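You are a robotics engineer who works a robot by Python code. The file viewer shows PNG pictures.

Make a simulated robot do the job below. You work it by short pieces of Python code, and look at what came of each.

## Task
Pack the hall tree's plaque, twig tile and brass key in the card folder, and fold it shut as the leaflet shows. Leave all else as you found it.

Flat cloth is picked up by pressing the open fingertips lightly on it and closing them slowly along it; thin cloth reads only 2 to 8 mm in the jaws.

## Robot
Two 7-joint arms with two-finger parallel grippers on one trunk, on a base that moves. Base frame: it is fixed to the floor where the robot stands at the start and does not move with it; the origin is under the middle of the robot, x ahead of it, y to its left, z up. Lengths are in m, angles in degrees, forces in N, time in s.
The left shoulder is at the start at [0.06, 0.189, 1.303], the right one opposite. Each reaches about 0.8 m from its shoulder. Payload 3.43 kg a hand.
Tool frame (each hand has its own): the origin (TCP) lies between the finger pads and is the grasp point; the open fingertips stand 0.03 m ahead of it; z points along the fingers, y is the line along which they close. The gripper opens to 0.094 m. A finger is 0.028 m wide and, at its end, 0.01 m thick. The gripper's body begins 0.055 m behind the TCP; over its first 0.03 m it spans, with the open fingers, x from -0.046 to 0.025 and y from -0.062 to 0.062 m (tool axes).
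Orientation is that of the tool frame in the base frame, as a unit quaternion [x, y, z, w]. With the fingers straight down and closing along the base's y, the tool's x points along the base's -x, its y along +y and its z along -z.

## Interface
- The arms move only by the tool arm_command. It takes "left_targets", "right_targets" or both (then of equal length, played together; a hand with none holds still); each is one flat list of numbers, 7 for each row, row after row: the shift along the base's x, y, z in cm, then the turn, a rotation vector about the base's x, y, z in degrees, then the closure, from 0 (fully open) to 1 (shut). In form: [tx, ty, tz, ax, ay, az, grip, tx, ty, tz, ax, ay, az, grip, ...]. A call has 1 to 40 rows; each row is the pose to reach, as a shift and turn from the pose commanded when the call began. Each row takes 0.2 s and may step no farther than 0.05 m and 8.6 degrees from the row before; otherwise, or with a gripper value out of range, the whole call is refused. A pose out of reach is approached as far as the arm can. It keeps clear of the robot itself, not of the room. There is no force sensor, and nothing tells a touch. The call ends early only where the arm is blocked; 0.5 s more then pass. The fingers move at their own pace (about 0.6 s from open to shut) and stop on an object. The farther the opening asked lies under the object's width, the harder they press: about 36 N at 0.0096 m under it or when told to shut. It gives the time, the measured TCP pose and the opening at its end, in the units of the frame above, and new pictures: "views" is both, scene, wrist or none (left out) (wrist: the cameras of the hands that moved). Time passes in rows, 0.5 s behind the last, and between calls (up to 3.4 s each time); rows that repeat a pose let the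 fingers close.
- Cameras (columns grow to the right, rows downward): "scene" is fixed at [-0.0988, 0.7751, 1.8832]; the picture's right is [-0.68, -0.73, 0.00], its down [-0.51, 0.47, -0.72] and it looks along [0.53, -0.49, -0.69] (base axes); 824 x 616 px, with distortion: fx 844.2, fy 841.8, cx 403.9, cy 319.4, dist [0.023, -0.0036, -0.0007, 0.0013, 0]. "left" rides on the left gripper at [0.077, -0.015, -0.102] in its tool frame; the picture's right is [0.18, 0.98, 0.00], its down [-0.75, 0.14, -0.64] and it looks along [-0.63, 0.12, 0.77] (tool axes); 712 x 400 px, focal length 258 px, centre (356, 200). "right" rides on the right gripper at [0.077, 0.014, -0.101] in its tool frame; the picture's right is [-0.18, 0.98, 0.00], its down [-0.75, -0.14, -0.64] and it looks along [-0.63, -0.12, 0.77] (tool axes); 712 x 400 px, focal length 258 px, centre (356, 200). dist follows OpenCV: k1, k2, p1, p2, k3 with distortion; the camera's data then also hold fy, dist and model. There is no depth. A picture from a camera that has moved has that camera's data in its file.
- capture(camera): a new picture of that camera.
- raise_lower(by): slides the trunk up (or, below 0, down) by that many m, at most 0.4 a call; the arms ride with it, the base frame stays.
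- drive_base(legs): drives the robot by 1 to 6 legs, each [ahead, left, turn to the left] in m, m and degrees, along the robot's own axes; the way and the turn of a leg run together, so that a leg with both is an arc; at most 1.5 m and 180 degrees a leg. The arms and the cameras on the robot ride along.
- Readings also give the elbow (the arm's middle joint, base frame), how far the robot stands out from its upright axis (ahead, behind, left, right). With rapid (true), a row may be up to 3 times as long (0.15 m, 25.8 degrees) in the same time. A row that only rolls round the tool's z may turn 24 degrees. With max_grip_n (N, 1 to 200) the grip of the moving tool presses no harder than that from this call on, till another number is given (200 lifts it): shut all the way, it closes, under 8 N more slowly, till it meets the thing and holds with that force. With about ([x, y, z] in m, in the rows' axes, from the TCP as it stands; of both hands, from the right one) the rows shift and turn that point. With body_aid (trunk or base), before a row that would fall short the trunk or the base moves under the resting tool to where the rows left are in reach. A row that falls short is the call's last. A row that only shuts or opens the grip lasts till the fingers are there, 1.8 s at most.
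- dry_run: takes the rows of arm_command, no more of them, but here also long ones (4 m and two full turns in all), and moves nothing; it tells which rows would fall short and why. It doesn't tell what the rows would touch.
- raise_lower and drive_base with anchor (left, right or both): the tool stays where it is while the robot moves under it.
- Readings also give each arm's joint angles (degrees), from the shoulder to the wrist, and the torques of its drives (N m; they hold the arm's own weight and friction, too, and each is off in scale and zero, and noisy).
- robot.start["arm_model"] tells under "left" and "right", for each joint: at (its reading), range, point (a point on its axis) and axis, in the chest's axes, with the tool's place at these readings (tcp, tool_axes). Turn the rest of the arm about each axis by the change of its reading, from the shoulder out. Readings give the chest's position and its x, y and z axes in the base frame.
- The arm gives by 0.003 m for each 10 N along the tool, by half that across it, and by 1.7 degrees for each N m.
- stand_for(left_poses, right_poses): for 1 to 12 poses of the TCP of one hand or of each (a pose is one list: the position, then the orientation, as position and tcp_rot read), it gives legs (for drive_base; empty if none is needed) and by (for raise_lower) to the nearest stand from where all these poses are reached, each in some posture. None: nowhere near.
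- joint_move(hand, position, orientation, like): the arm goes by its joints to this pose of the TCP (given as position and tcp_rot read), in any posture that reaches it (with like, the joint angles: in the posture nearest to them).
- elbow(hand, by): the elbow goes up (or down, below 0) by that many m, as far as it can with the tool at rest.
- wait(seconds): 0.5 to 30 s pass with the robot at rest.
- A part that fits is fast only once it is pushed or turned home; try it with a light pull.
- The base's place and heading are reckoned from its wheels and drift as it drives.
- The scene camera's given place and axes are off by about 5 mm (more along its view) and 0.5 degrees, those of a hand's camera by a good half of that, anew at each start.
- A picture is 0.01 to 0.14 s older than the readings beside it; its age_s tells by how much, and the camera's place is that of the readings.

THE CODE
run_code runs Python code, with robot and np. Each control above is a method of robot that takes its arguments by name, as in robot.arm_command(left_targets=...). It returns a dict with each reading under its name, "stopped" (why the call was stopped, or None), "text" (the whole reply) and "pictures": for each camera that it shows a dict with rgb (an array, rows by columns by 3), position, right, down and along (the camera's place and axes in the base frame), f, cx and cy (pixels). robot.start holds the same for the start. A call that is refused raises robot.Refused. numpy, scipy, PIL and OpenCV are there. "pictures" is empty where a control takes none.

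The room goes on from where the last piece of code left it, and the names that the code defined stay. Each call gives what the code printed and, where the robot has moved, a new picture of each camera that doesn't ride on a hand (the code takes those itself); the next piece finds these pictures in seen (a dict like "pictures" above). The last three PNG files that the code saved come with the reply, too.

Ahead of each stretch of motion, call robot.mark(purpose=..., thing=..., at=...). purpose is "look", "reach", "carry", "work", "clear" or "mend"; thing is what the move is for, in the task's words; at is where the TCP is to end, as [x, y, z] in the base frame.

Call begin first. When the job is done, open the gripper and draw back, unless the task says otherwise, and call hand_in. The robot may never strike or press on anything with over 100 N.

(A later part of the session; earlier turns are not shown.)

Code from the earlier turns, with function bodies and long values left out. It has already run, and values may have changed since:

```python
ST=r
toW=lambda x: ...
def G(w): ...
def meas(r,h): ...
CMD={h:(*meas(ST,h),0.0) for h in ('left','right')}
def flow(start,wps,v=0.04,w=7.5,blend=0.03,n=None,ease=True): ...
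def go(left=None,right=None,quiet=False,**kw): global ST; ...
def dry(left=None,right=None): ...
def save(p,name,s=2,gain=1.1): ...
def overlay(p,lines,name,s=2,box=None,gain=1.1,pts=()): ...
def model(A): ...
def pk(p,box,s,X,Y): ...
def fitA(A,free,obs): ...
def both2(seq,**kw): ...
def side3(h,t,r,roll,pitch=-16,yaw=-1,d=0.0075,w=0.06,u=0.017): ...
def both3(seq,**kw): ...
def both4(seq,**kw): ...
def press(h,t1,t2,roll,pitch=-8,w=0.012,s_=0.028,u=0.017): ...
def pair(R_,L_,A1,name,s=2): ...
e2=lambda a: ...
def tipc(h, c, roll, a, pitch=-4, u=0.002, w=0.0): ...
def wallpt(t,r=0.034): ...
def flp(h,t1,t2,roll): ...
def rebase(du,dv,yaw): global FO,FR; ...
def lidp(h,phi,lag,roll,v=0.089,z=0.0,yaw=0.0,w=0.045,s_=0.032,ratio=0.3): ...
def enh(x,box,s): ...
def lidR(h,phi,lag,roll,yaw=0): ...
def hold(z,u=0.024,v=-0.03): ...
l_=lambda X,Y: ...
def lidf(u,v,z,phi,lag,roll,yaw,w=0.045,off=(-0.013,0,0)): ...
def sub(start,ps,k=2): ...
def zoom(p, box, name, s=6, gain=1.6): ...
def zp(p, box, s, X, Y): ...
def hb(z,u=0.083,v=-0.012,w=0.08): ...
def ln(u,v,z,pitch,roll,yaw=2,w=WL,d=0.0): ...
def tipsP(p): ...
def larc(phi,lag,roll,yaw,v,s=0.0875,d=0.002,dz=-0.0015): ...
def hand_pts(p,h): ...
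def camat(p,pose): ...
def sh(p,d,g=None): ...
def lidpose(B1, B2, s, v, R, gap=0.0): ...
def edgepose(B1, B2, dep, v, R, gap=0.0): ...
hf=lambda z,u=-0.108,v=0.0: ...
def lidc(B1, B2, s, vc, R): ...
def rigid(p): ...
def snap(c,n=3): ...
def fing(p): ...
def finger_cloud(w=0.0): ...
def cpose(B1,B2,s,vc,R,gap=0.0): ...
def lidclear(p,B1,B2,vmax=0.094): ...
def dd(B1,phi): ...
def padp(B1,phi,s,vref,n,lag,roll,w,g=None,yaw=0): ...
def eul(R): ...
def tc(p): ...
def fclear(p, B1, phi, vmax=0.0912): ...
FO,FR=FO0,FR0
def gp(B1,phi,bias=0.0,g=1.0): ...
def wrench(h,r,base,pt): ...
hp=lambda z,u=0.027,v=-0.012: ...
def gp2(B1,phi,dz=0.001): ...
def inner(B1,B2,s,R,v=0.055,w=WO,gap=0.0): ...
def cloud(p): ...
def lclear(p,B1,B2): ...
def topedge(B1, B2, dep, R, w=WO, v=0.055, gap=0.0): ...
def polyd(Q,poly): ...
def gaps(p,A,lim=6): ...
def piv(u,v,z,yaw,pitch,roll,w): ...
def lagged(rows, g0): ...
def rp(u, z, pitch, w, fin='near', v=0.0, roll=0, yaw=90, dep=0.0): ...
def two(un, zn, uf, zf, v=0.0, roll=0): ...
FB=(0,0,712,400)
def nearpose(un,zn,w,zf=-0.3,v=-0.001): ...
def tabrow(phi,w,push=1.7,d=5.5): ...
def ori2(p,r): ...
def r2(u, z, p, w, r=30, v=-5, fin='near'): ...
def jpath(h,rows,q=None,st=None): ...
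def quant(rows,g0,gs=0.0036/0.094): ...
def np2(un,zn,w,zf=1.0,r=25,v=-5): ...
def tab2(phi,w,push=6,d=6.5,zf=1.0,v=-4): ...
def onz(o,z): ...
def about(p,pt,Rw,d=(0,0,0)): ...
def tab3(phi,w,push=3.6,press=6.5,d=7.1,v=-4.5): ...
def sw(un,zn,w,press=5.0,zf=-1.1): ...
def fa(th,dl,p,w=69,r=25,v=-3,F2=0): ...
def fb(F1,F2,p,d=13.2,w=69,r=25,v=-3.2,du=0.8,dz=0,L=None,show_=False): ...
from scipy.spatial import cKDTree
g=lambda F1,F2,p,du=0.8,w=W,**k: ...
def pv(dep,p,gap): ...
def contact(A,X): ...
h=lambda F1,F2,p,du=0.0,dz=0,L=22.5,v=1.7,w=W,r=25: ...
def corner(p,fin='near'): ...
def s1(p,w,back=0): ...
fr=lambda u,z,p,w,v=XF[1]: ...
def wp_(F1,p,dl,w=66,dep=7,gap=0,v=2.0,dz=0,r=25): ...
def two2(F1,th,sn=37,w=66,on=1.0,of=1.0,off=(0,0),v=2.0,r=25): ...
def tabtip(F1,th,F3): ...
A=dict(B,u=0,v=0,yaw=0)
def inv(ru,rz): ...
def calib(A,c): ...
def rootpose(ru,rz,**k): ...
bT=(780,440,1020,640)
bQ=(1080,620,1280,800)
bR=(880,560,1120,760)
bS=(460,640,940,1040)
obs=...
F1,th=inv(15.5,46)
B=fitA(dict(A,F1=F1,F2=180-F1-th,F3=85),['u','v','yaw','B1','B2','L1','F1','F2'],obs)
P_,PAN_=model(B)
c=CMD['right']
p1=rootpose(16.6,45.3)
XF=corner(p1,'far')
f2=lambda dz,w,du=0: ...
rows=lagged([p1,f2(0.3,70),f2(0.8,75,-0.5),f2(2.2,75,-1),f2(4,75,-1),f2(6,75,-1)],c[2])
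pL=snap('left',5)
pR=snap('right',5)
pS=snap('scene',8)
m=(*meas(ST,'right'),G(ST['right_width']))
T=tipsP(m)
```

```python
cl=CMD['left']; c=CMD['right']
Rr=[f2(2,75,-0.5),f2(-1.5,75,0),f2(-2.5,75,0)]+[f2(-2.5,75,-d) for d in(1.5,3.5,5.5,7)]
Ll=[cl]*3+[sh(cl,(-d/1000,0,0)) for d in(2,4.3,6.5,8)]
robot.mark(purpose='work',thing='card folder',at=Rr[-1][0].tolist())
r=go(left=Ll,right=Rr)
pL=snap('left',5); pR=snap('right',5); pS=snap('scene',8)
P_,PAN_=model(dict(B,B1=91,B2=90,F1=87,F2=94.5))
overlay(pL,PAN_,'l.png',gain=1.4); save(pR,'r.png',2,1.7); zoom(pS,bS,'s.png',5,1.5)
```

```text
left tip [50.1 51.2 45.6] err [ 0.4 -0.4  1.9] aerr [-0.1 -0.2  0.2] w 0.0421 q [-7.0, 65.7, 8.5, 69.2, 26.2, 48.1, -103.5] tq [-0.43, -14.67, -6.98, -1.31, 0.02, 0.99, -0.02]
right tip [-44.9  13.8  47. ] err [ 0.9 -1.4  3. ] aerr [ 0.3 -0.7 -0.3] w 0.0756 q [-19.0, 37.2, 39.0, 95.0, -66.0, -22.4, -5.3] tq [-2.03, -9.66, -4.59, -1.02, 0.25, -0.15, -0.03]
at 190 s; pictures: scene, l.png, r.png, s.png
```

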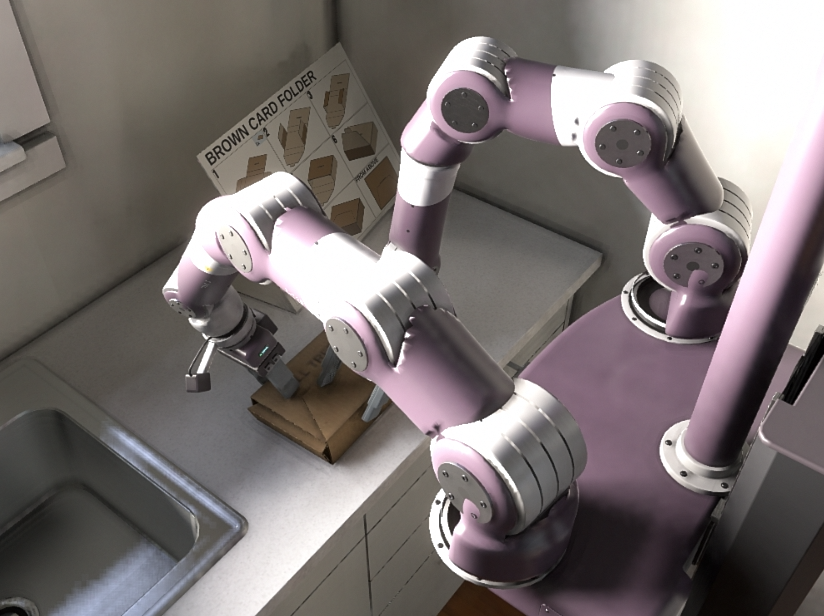

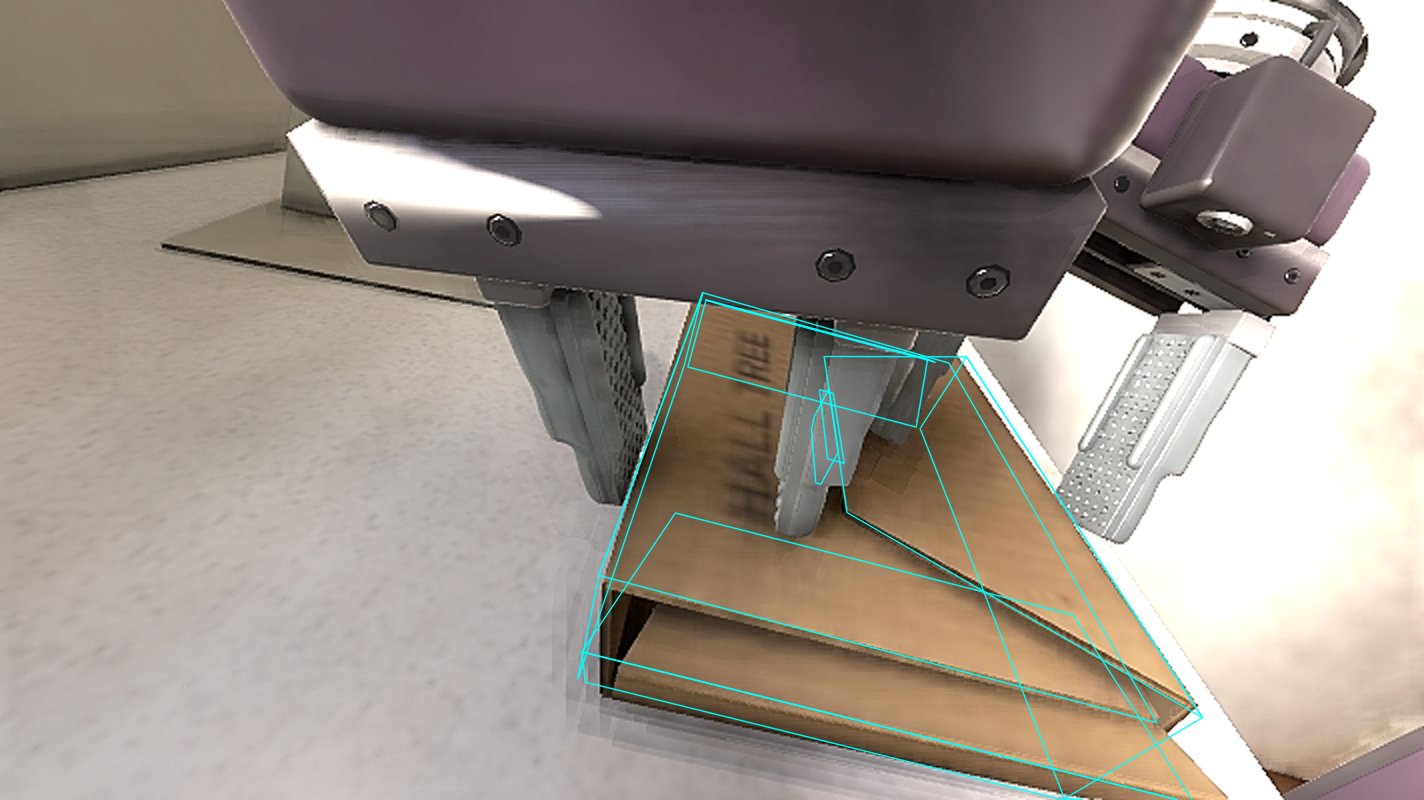

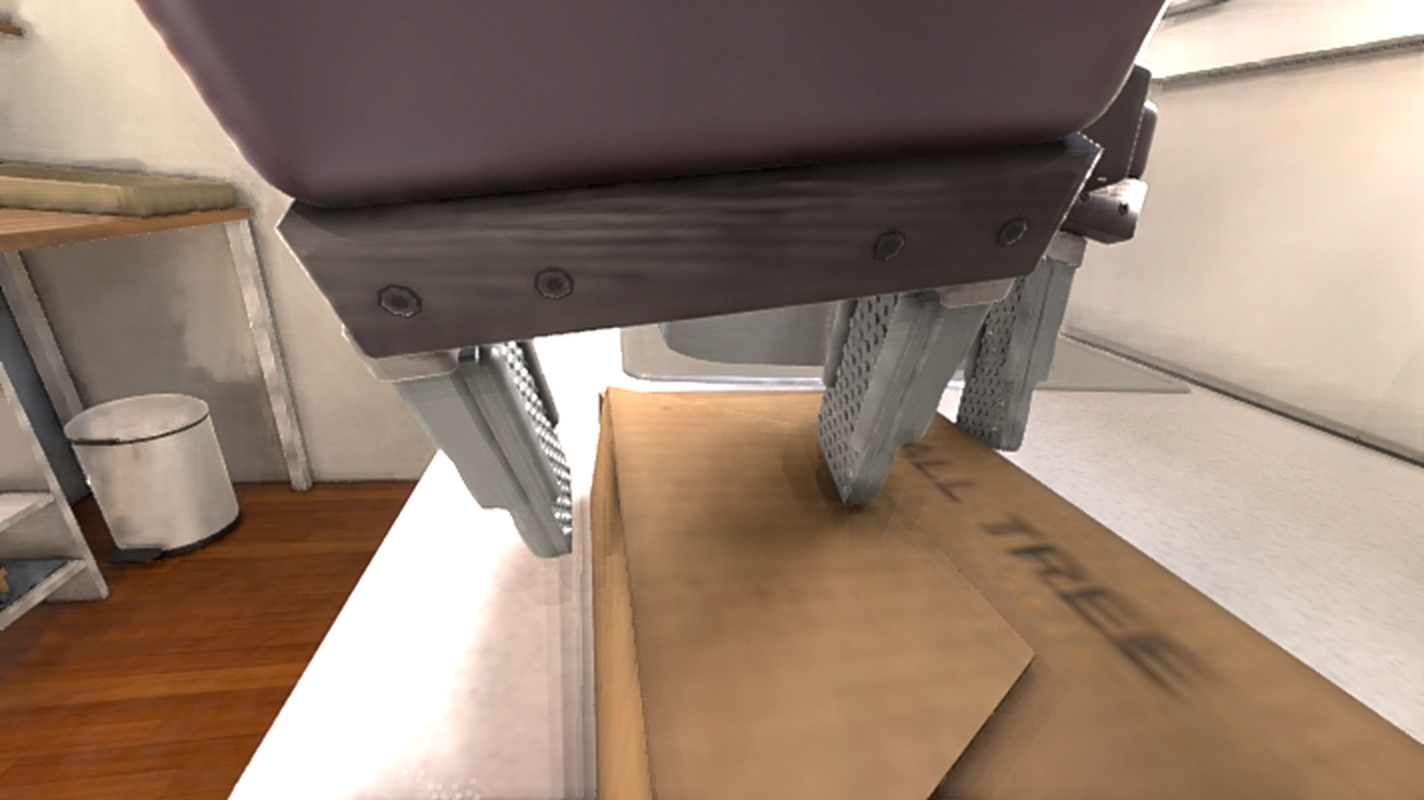

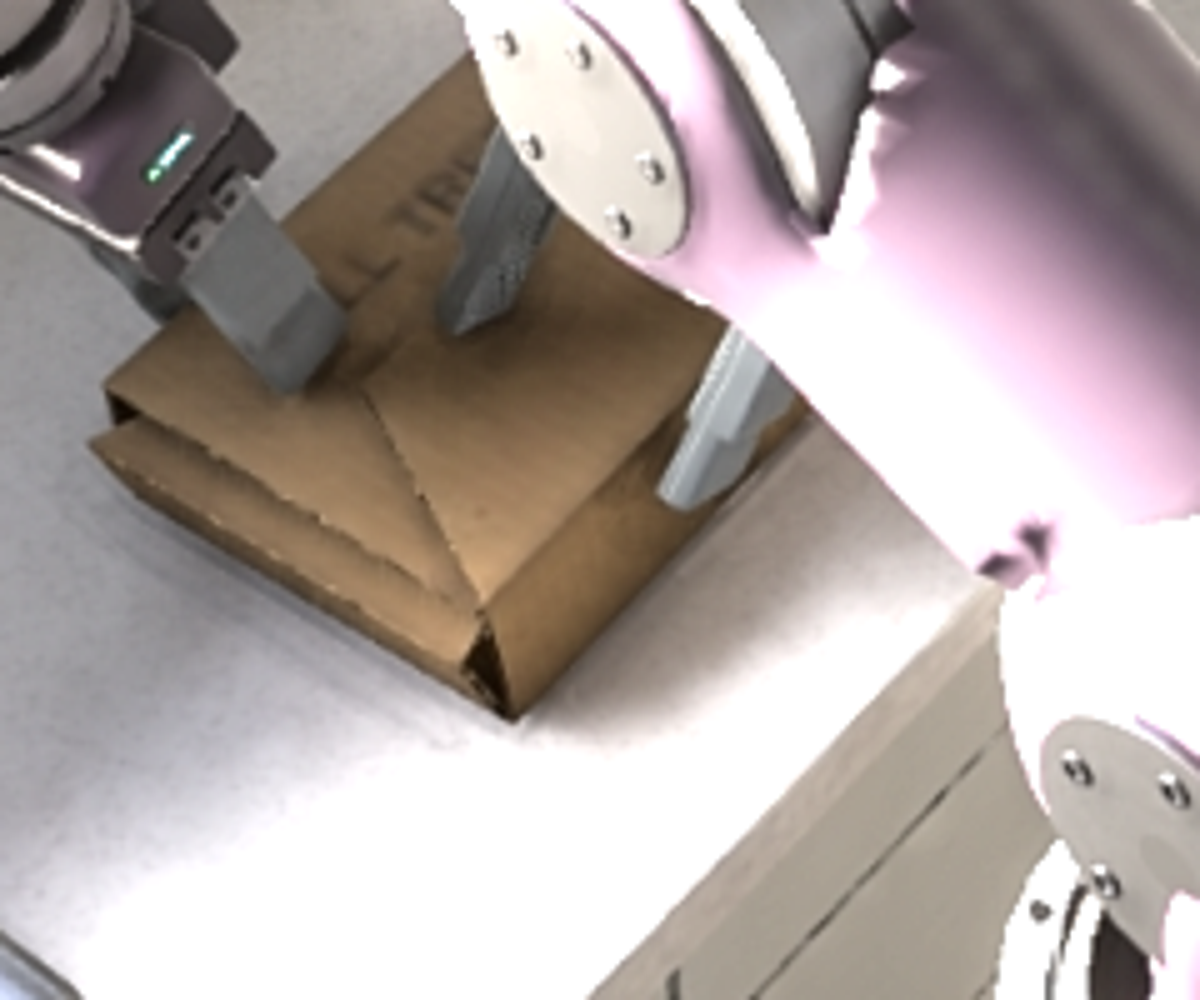

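```python
obs=[('F2l',zp(pS,bS,5,362,385)),('B1l',zp(pS,bS,5,105,386)),('L1b',zp(pS,bS,5,89,445)),('L1f',zp(pS,bS,5,459,668)),('F0l',zp(pS,bS,5,512,720)),
('F2r',pk(pR,FB,2,1031,657)),
('B0l',pk(pL,FB,2,605,693)),('B1l',pk(pL,FB,2,607,584)),('L1b',pk(pL,FB,2,617,671)),('F2l',pk(pL,FB,2,843,510)),('B2l',pk(pL,FB,2,1155,716))]
B=fitA(B,['u','v','yaw','B1','B2','L1','F1','F2'],obs)
rebase(B['u'],B['v'],B['yaw']); A=dict(B,u=0,v=0,yaw=0)
P_,PAN_=model(A); print({k:(P_[k]*1000).round(1) for k in['T0l','F1l','B2l','B1l','S0l','S1l']})
print(tipsP((*meas(ST,'left'),G(ST['left_width']))).round(1)); c=CMD['right']; print(corner(c),corner(c,'far'))
print(FO,np.degrees(np.arctan2(FR[1,0],FR[0,0])))
overlay(pL,PAN_,'l.png',gain=1.4); overlay(pR,PAN_,'r.png',gain=1.4)
```

```text
{'u': -3.9, 'v': -0.8, 'yaw': 2.4, 'B1': 83.2, 'B2': 98.1, 'L1': 69.7, 'F1': 95.1, 'F2': 85.4} res [-0.1  0.  -0.1 -0.7  0.3 -0.8  0.4  0.3 -0.   0.8 -2.5 -1.9  0.5  0.5
  1.7 -0.4 -0.2 -0.2 -2.8 -0.3 -1.5 -2.2]
{'T0l': array([14.1, 21.3, 47.7]), 'F1l': array([-66.5,  91.2,  48.4]), 'B2l': array([-60.4,  91.2,  41.6]), 'B1l': array([76.3, 91.2, 44.7]), 'S0l': array([16.4, 23.2, 43.3]), 'S1l': array([10.4, 23.2, 43.2])}
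[[35.1 38.1 53.6]
 [27.8 38.8 54.9]
 [76.4 34.7 46.3]
 [83.8 34.  45. ]
 [35.8 64.7 44.9]
 [28.5 65.4 46.2]
 [77.1 61.3 37.5]
 [84.5 60.6 36.2]]
[-78.09695361   6.99571687  32.08840023] [-4.190419    3.8981153  44.46697067]
[0.57529078 0.29531097 0.9127    ] 11.343982488730367
at 190 s; pictures: l.png, r.png
```

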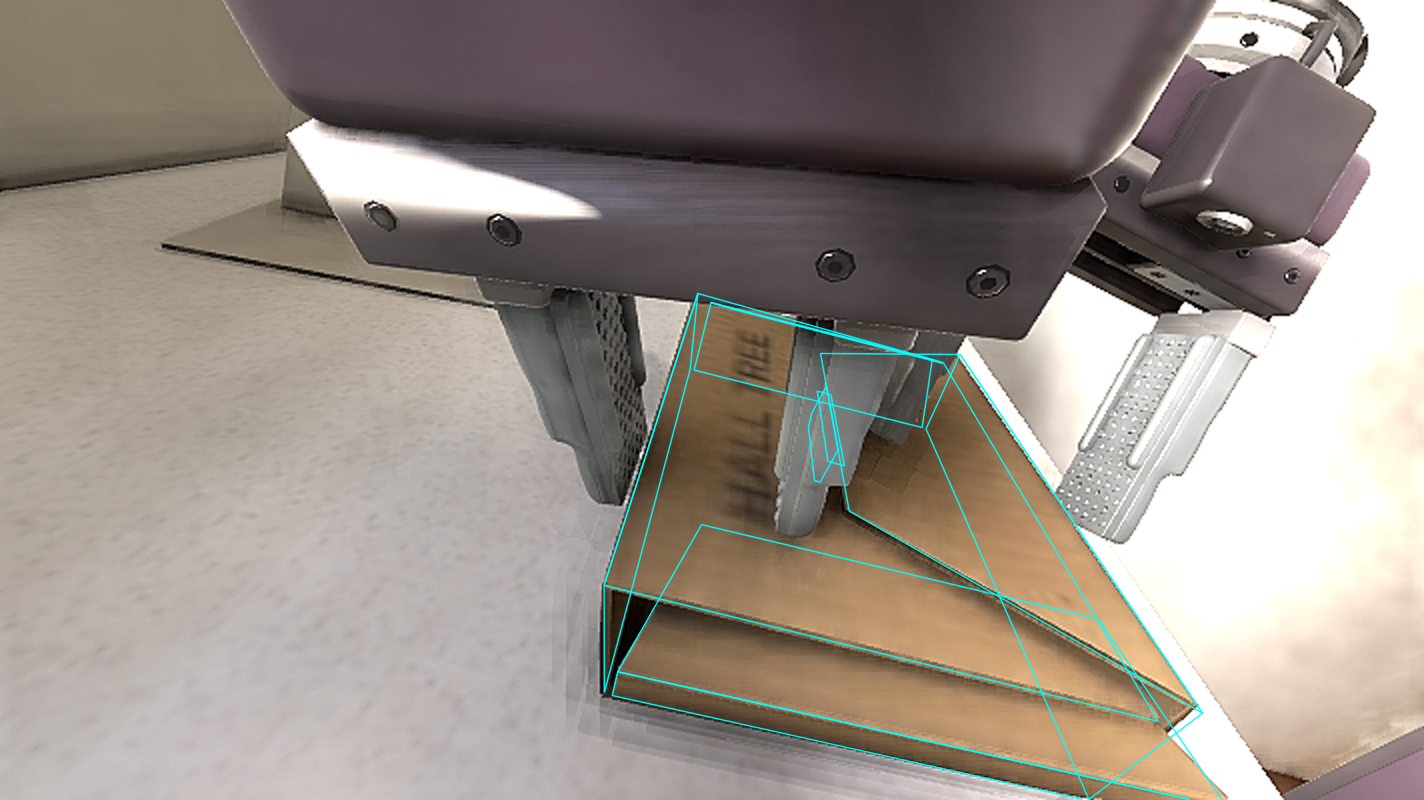

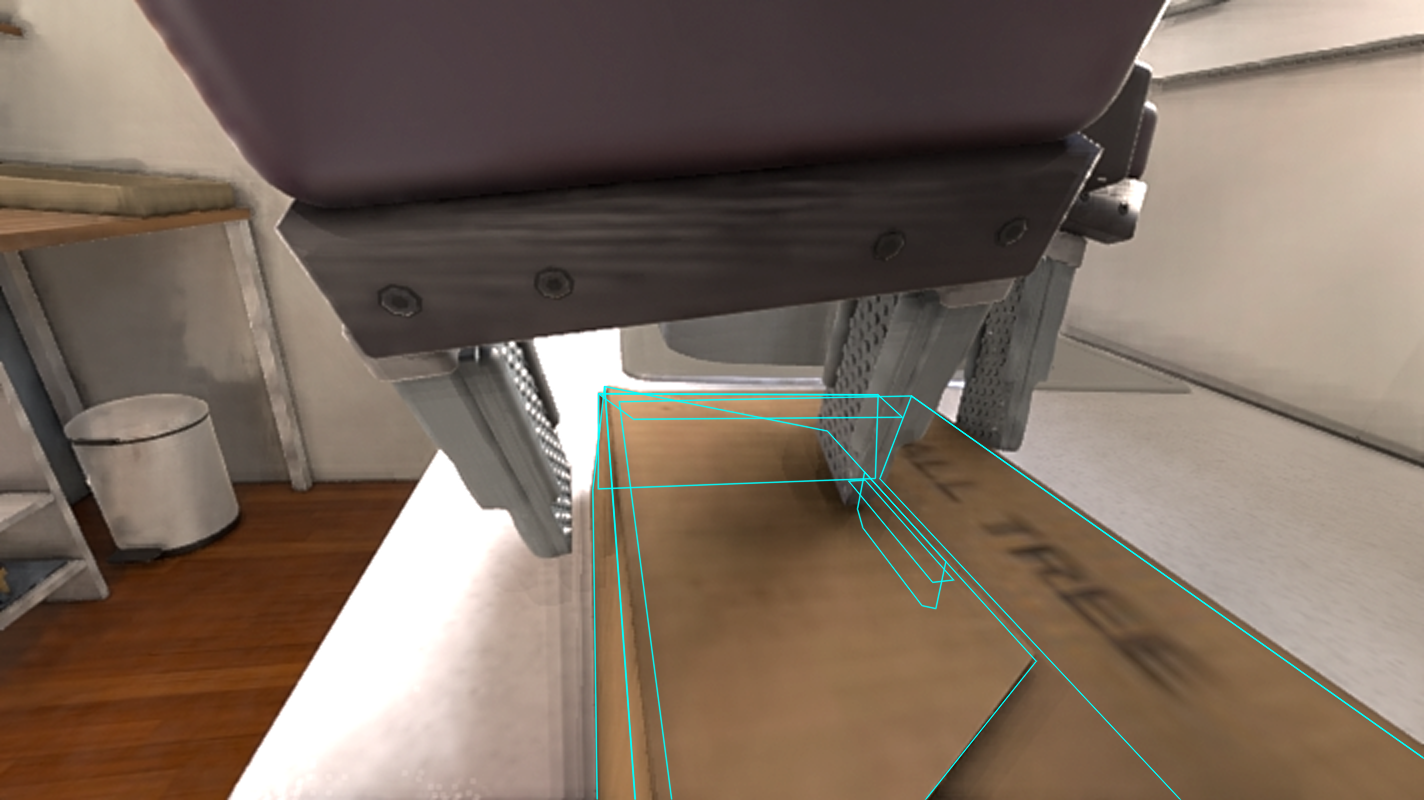

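```python
c=CMD['right']
a1=r2(-4.5,53.5,11,75,25,6,'far'); a2=r2(-78,24,24,75,25,26); a3=r2(-74.5,12,33,75,25,42)
rows=flow(c,[a1,a2,a3],v=0.014,w=6,blend=0.006)+[r2(u,12,33,75,25,42) for u in(-71.5,-68.5,-65.5,-63.5,-62.5)]
TL=cKDTree(cloud(CMD['left'])[1])
for p in rows: print(corner(p).round(1),corner(p,'far').round(1),gaps(p,dict(A,F1=97,F2=84.5),3),round(TL.query(cloud(p)[1])[0].min()*1000))
dry(right=rows)
```

```text
[-78.1   6.5  36.6] [-4.4  5.4 50.4] {'F2-': 2.8, 'zmin': 35.3} 27
[-78.2  12.1  34.3] [-5.8 12.1 53.7] {'zmin': 32.5} 28
[-78.2  19.   29.1] [-7.5 19.  54. ] {'zmin': 26.7} 29
[-77.8  26.1  23.8] [-9.2 26.1 54.3] {'zmin': 20.9} 30
[-76.3  34.   17.9] [-10.4  34.   53.6] {'zmin': 14.5} 30
[-75.1  39.6  13.7] [-11.2  39.6  53.1] {'zmin': 9.9} 30
[-74.5  42.   12. ] [-11.6  42.   52.8] {'zmin': 8.0} 31
[-71.5  42.   12. ] [-8.6 42.  52.8] {'F1+': 1.2, 'zmin': 8.0} 28
[-68.5  42.   12. ] [-5.6 42.  52.8] {'F1+': -0.9, 'zmin': 8.0} 25
[-65.5  42.   12. ] [-2.6 42.  52.8] {'F1+': -0.9, 'zmin': 8.0} 22
[-63.5  42.   12. ] [-0.6 42.  52.8] {'F1+': -0.9, 'zmin': 8.0} 20
[-62.5  42.   12. ] [ 0.4 42.  52.8] {'F1+': -0.9, 'zmin': 8.0} 19
every row is in reach
at 190 s; pictures: scene
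```

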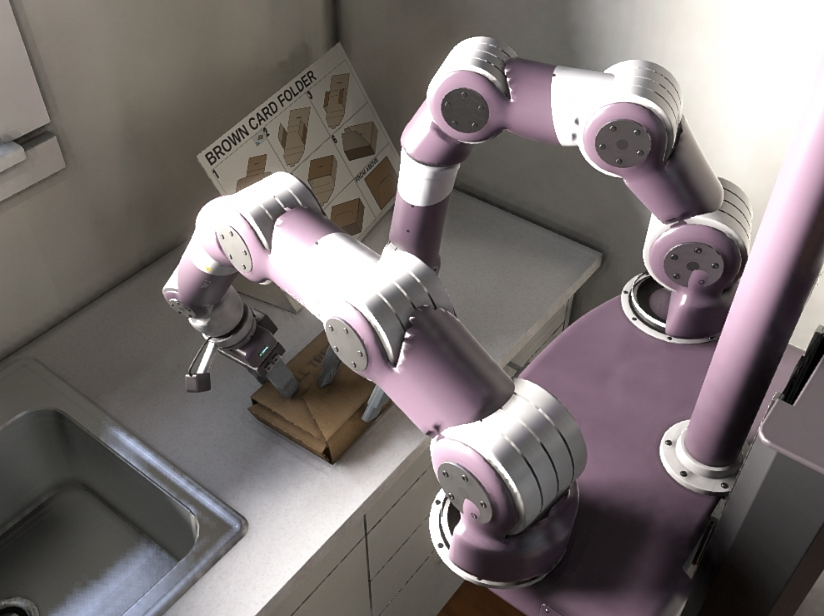

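```python
robot.mark(purpose='work',thing='front wall of the card folder',at=rows[-1][0].tolist())
r=go(right=rows)
pL=snap('left',5); pR=snap('right',5); pS=snap('scene',8)
P_,PAN_=model(dict(A,u=6,B1=90,B2=90.5,F1=90,F2=91.5))
overlay(pL,PAN_,'l.png',gain=1.4); save(pR,'r.png',2,1.7); zoom(pS,bS,'s.png',5,1.5)
```

```text
left tip [59.7 50.6 45.7] err [3.8 0.6 2. ] aerr [-0.2 -0.6  0.2] w 0.0423 q [-6.9, 65.8, 8.4, 68.9, 26.3, 48.1, -103.6] tq [-1.6, -13.82, -5.81, 0.83, -0.15, 1.78, -0.06]
right tip [-38.9  54.6  36.8] err [-4.2  0.2 -0.2] aerr [0.3 1.1 0.3] w 0.0766 q [-29.5, 24.8, 70.2, 79.1, -16.6, -34.3, -53.2] tq [1.73, -13.92, -10.44, -5.56, 0.91, -2.1, -0.28]
at 193 s; pictures: scene, l.png, r.png, s.png
```

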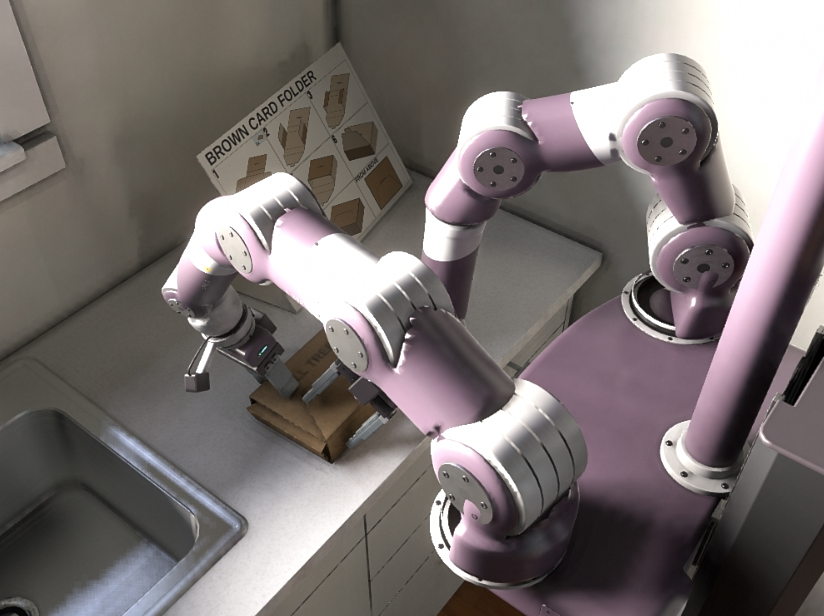

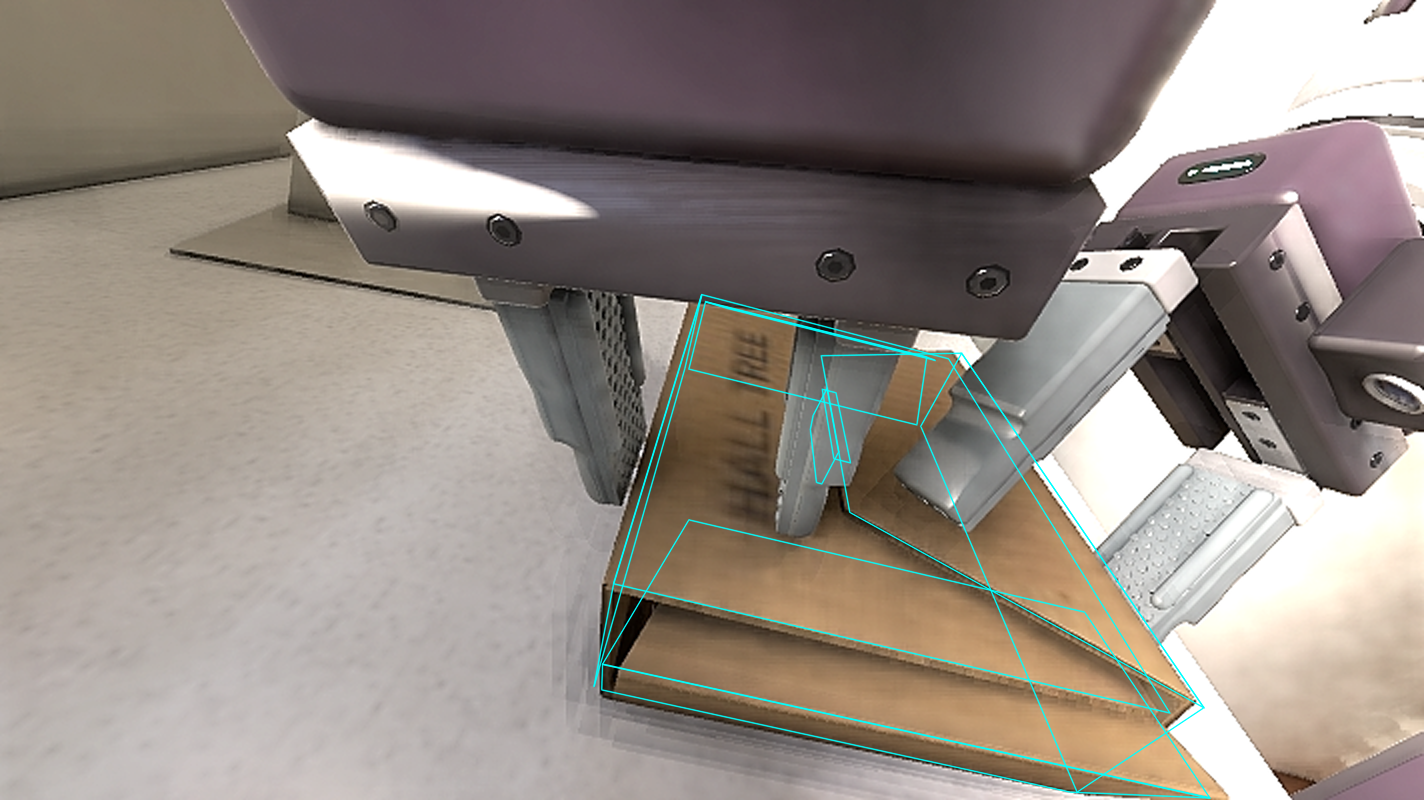

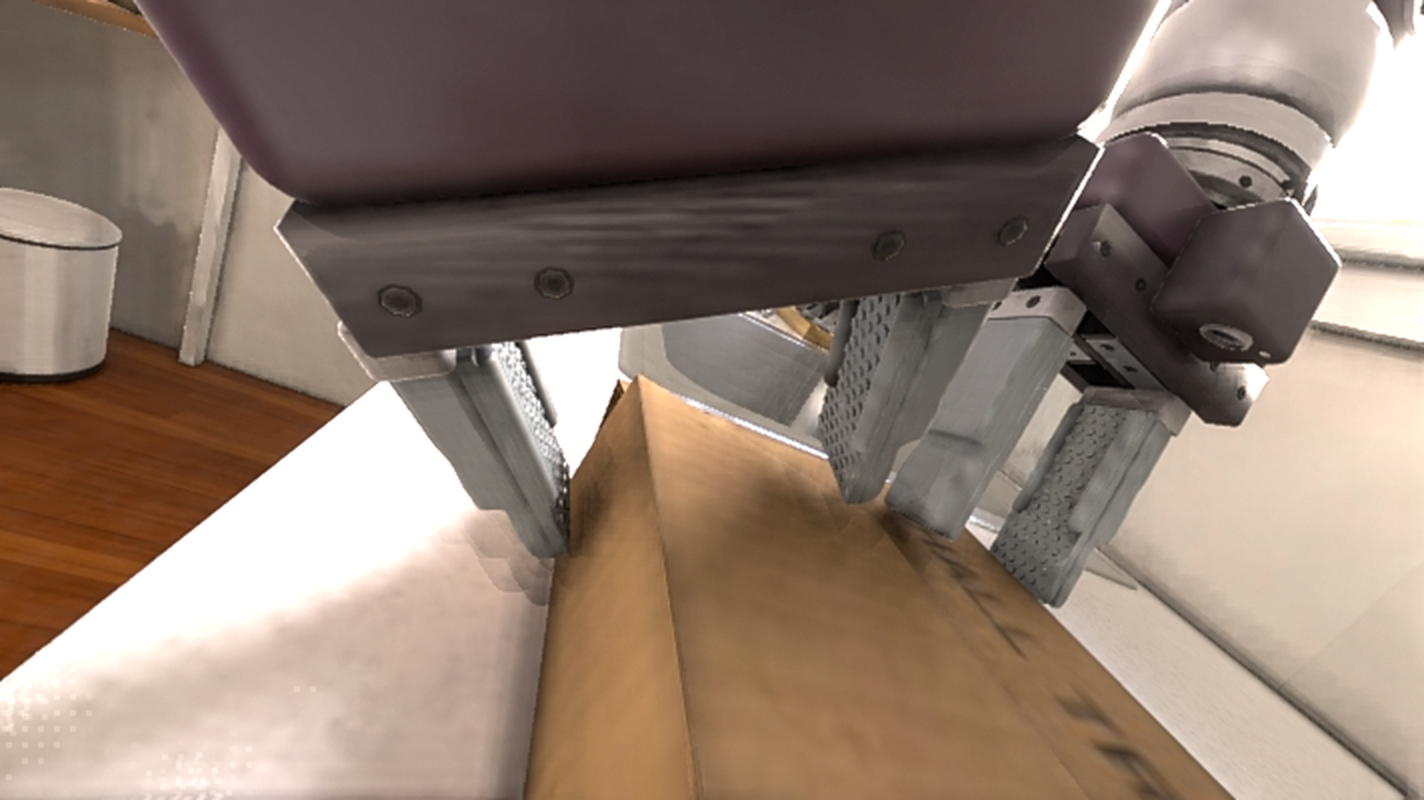

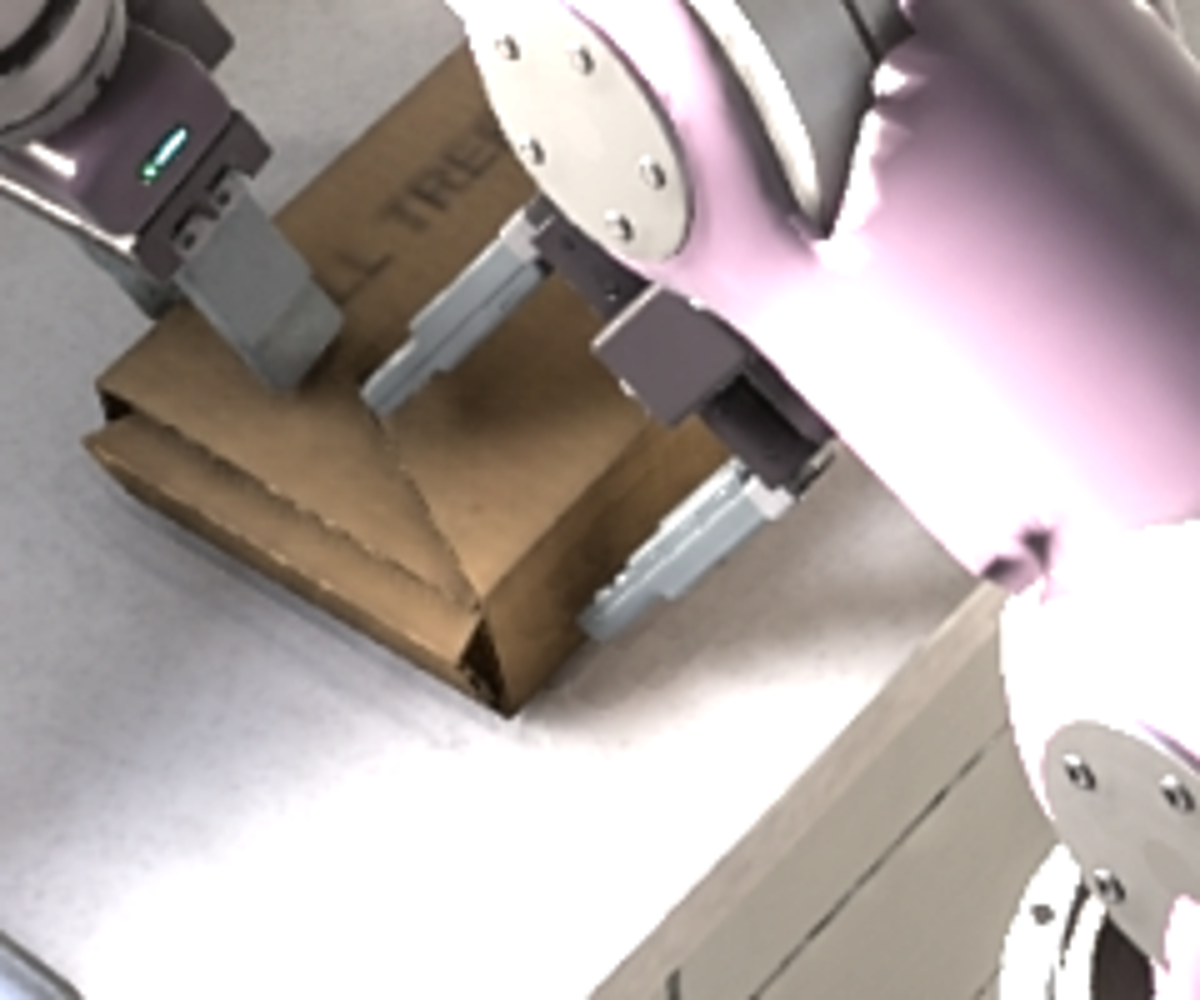

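```python
cl=CMD['left']; c=CMD['right']
print(wrench('left',ST,np.array([-0.6,-15.2,-7.9,-2.0,0.12,0.5,0.0]),toW((0.077,0.045,0.044))))
print(wrench('right',ST,np.array([-0.9,-9.6,-6.0,-1.4,0.22,-0.75,-0.07]),toW((-0.067,0.042,0.012))))
obs=[('B1l',zp(pS,bS,5,97,385)),('L1b',zp(pS,bS,5,82,441)),('L1f',zp(pS,bS,5,455,665)),('F0l',zp(pS,bS,5,508,716)),
('B0l',pk(pL,FB,2,605,694)),('B1l',pk(pL,FB,2,607,587)),('L1b',pk(pL,FB,2,617,672)),('F2l',pk(pL,FB,2,843,511)),('B2l',pk(pL,FB,2,1155,712))]
B=fitA(A,['u','v','yaw','B1','B2','L1','F1'],obs)
P_,PAN_=model(B); overlay(pR,PAN_,'r.png',gain=1.5); zoom(pR,(540,340,760,520),'a.png',10,1.8); zoom(pL,(1060,620,1300,800),'b.png',10,1.5)
```

```text
(array([-10.26485204,   0.58434485,   2.42371962,   0.07379382,
        -1.12577298,   0.31610806]), array([-0.  , -0.13,  0.18, -0.07, -0.  ,  0.  ,  0.  ]))
(array([ 9.8579783 , -2.20825739,  3.20304955,  0.17603291,  0.3905677 ,
        0.27724133]), array([ 0.  ,  0.38, -0.41,  0.19,  0.01, -0.02, -0.  ]))
{'u': 4.0, 'v': 0.1, 'yaw': 0.9, 'B1': 84.3, 'B2': 97.1, 'L1': 69.8, 'F1': 95.8} res [ 0.  -0.5 -0.  -0.3  0.3 -0.4 -0.2  0.2  0.2  0.4  0.1 -0.2 -0.4 -0.3
  0.2  0.3 -0.1 -0.2]
at 193 s; pictures: r.png, a.png, b.png
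```

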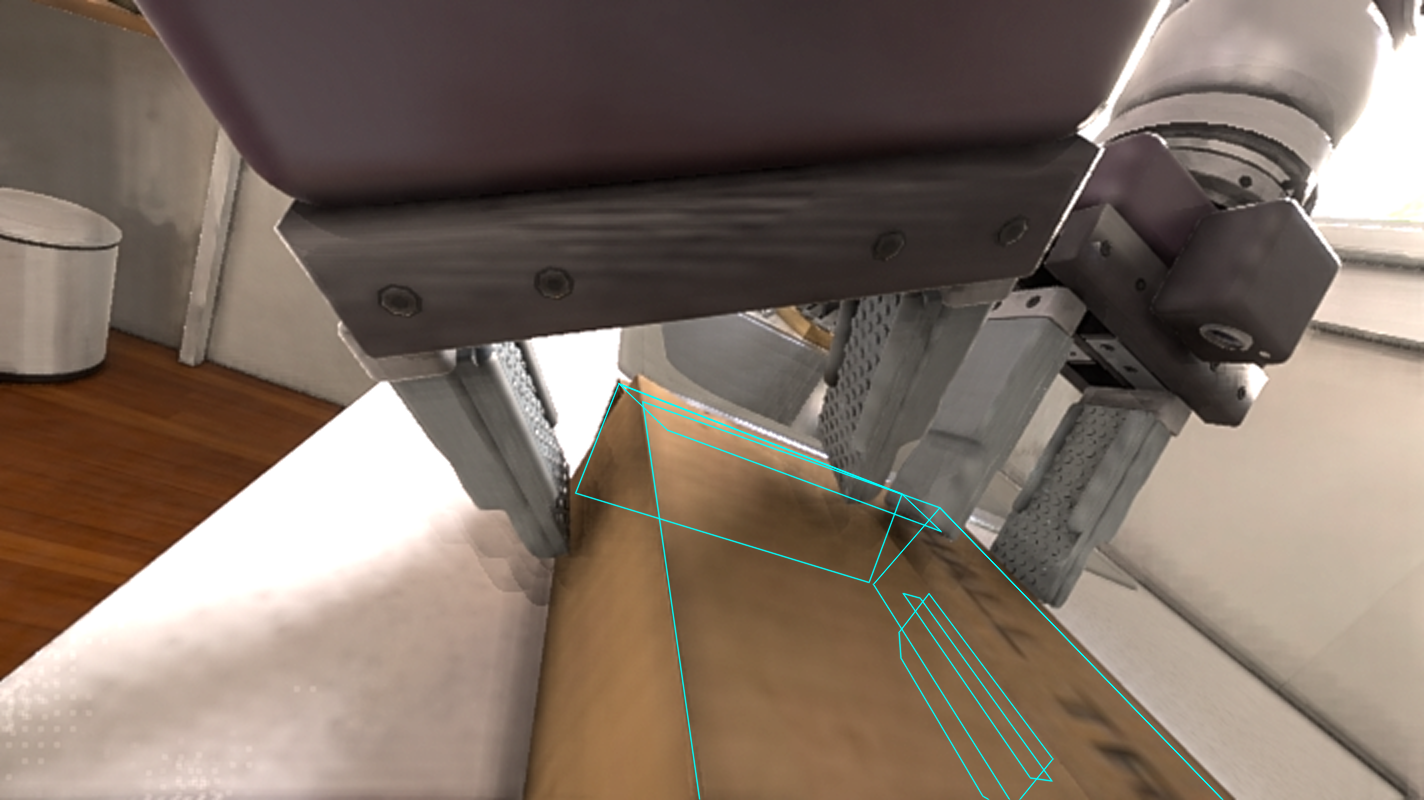

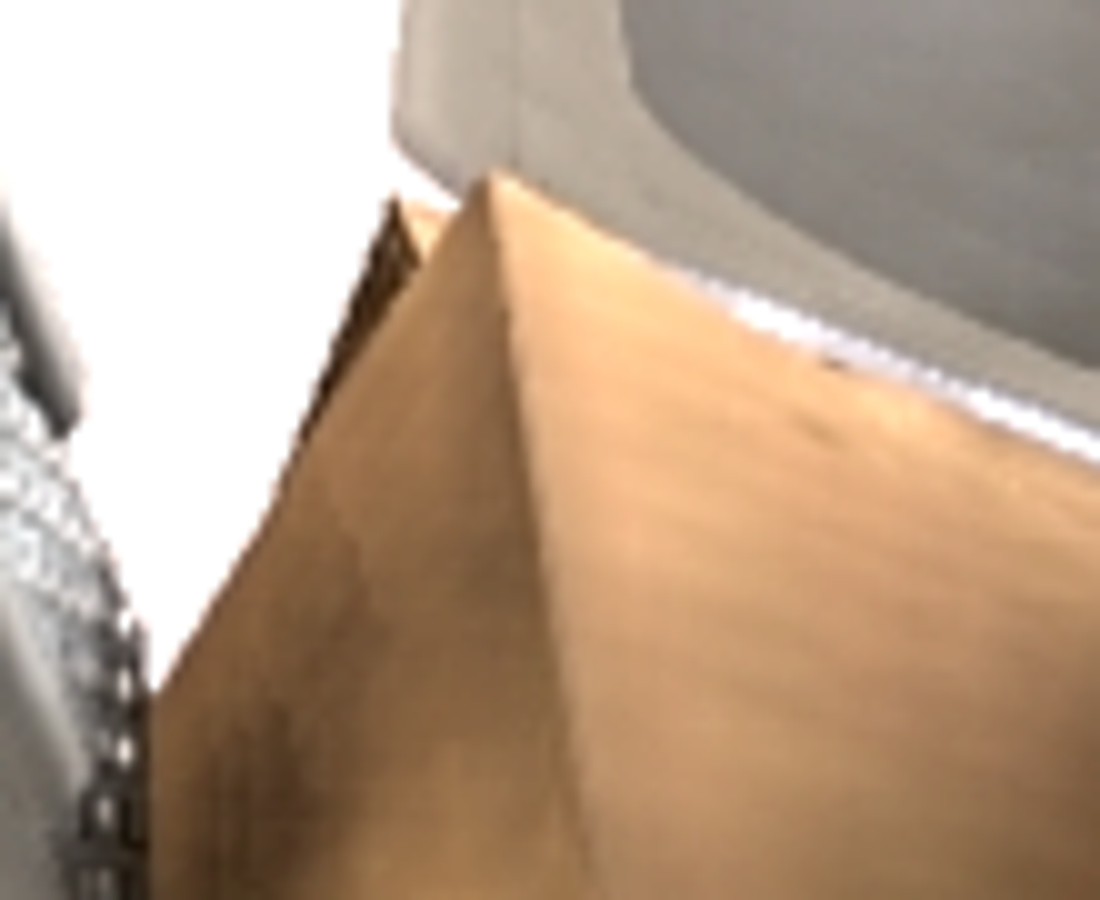

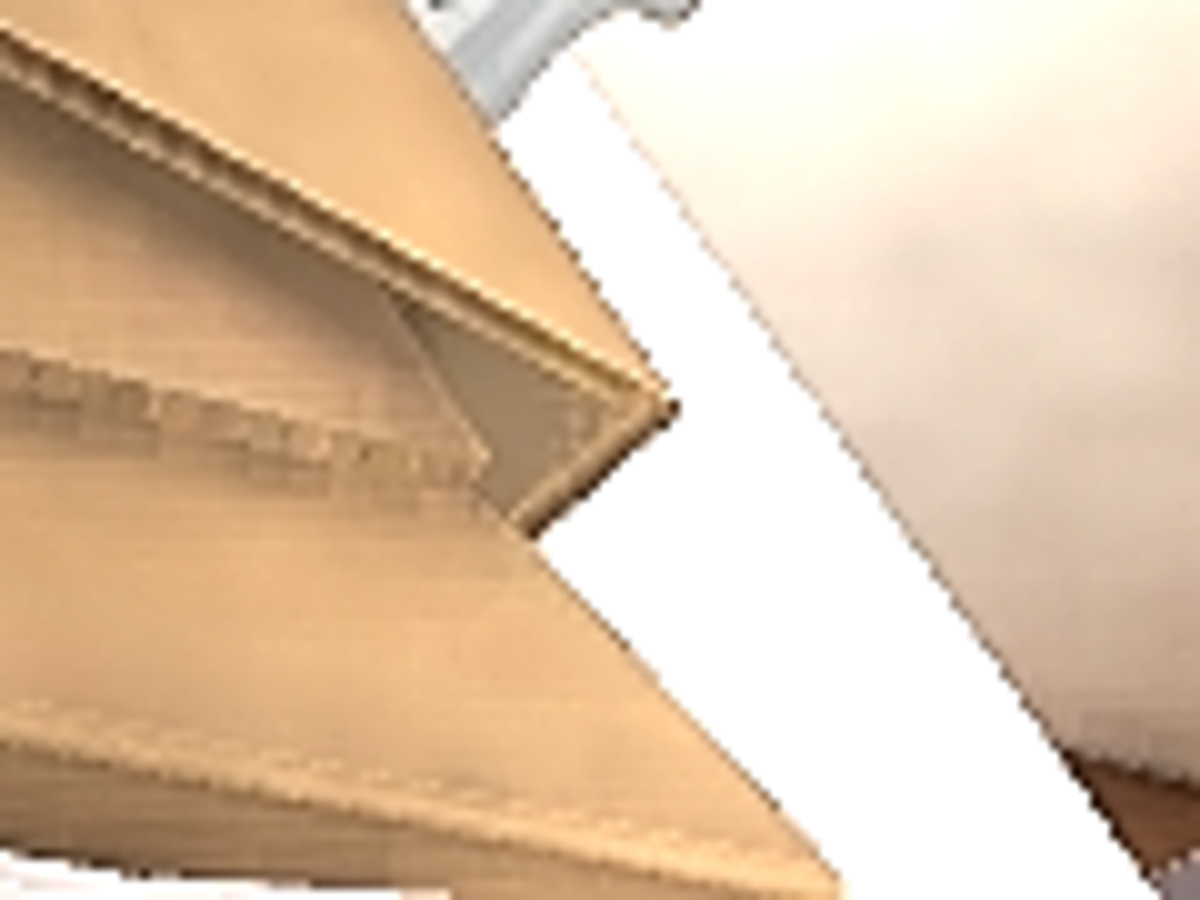

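```python
pS=snap('scene',3); pL=snap('left',3); pR=snap('right',3)
overlay(pS,[], 'a.png',s=4,box=(230,300,500,540),gain=1.2)
overlay(pL,[], 'b.png',s=2,gain=1.3)
overlay(pR,[], 'c.png',s=2,gain=1.3)
```

```text
at 193 s; pictures: a.png, b.png, c.png
```

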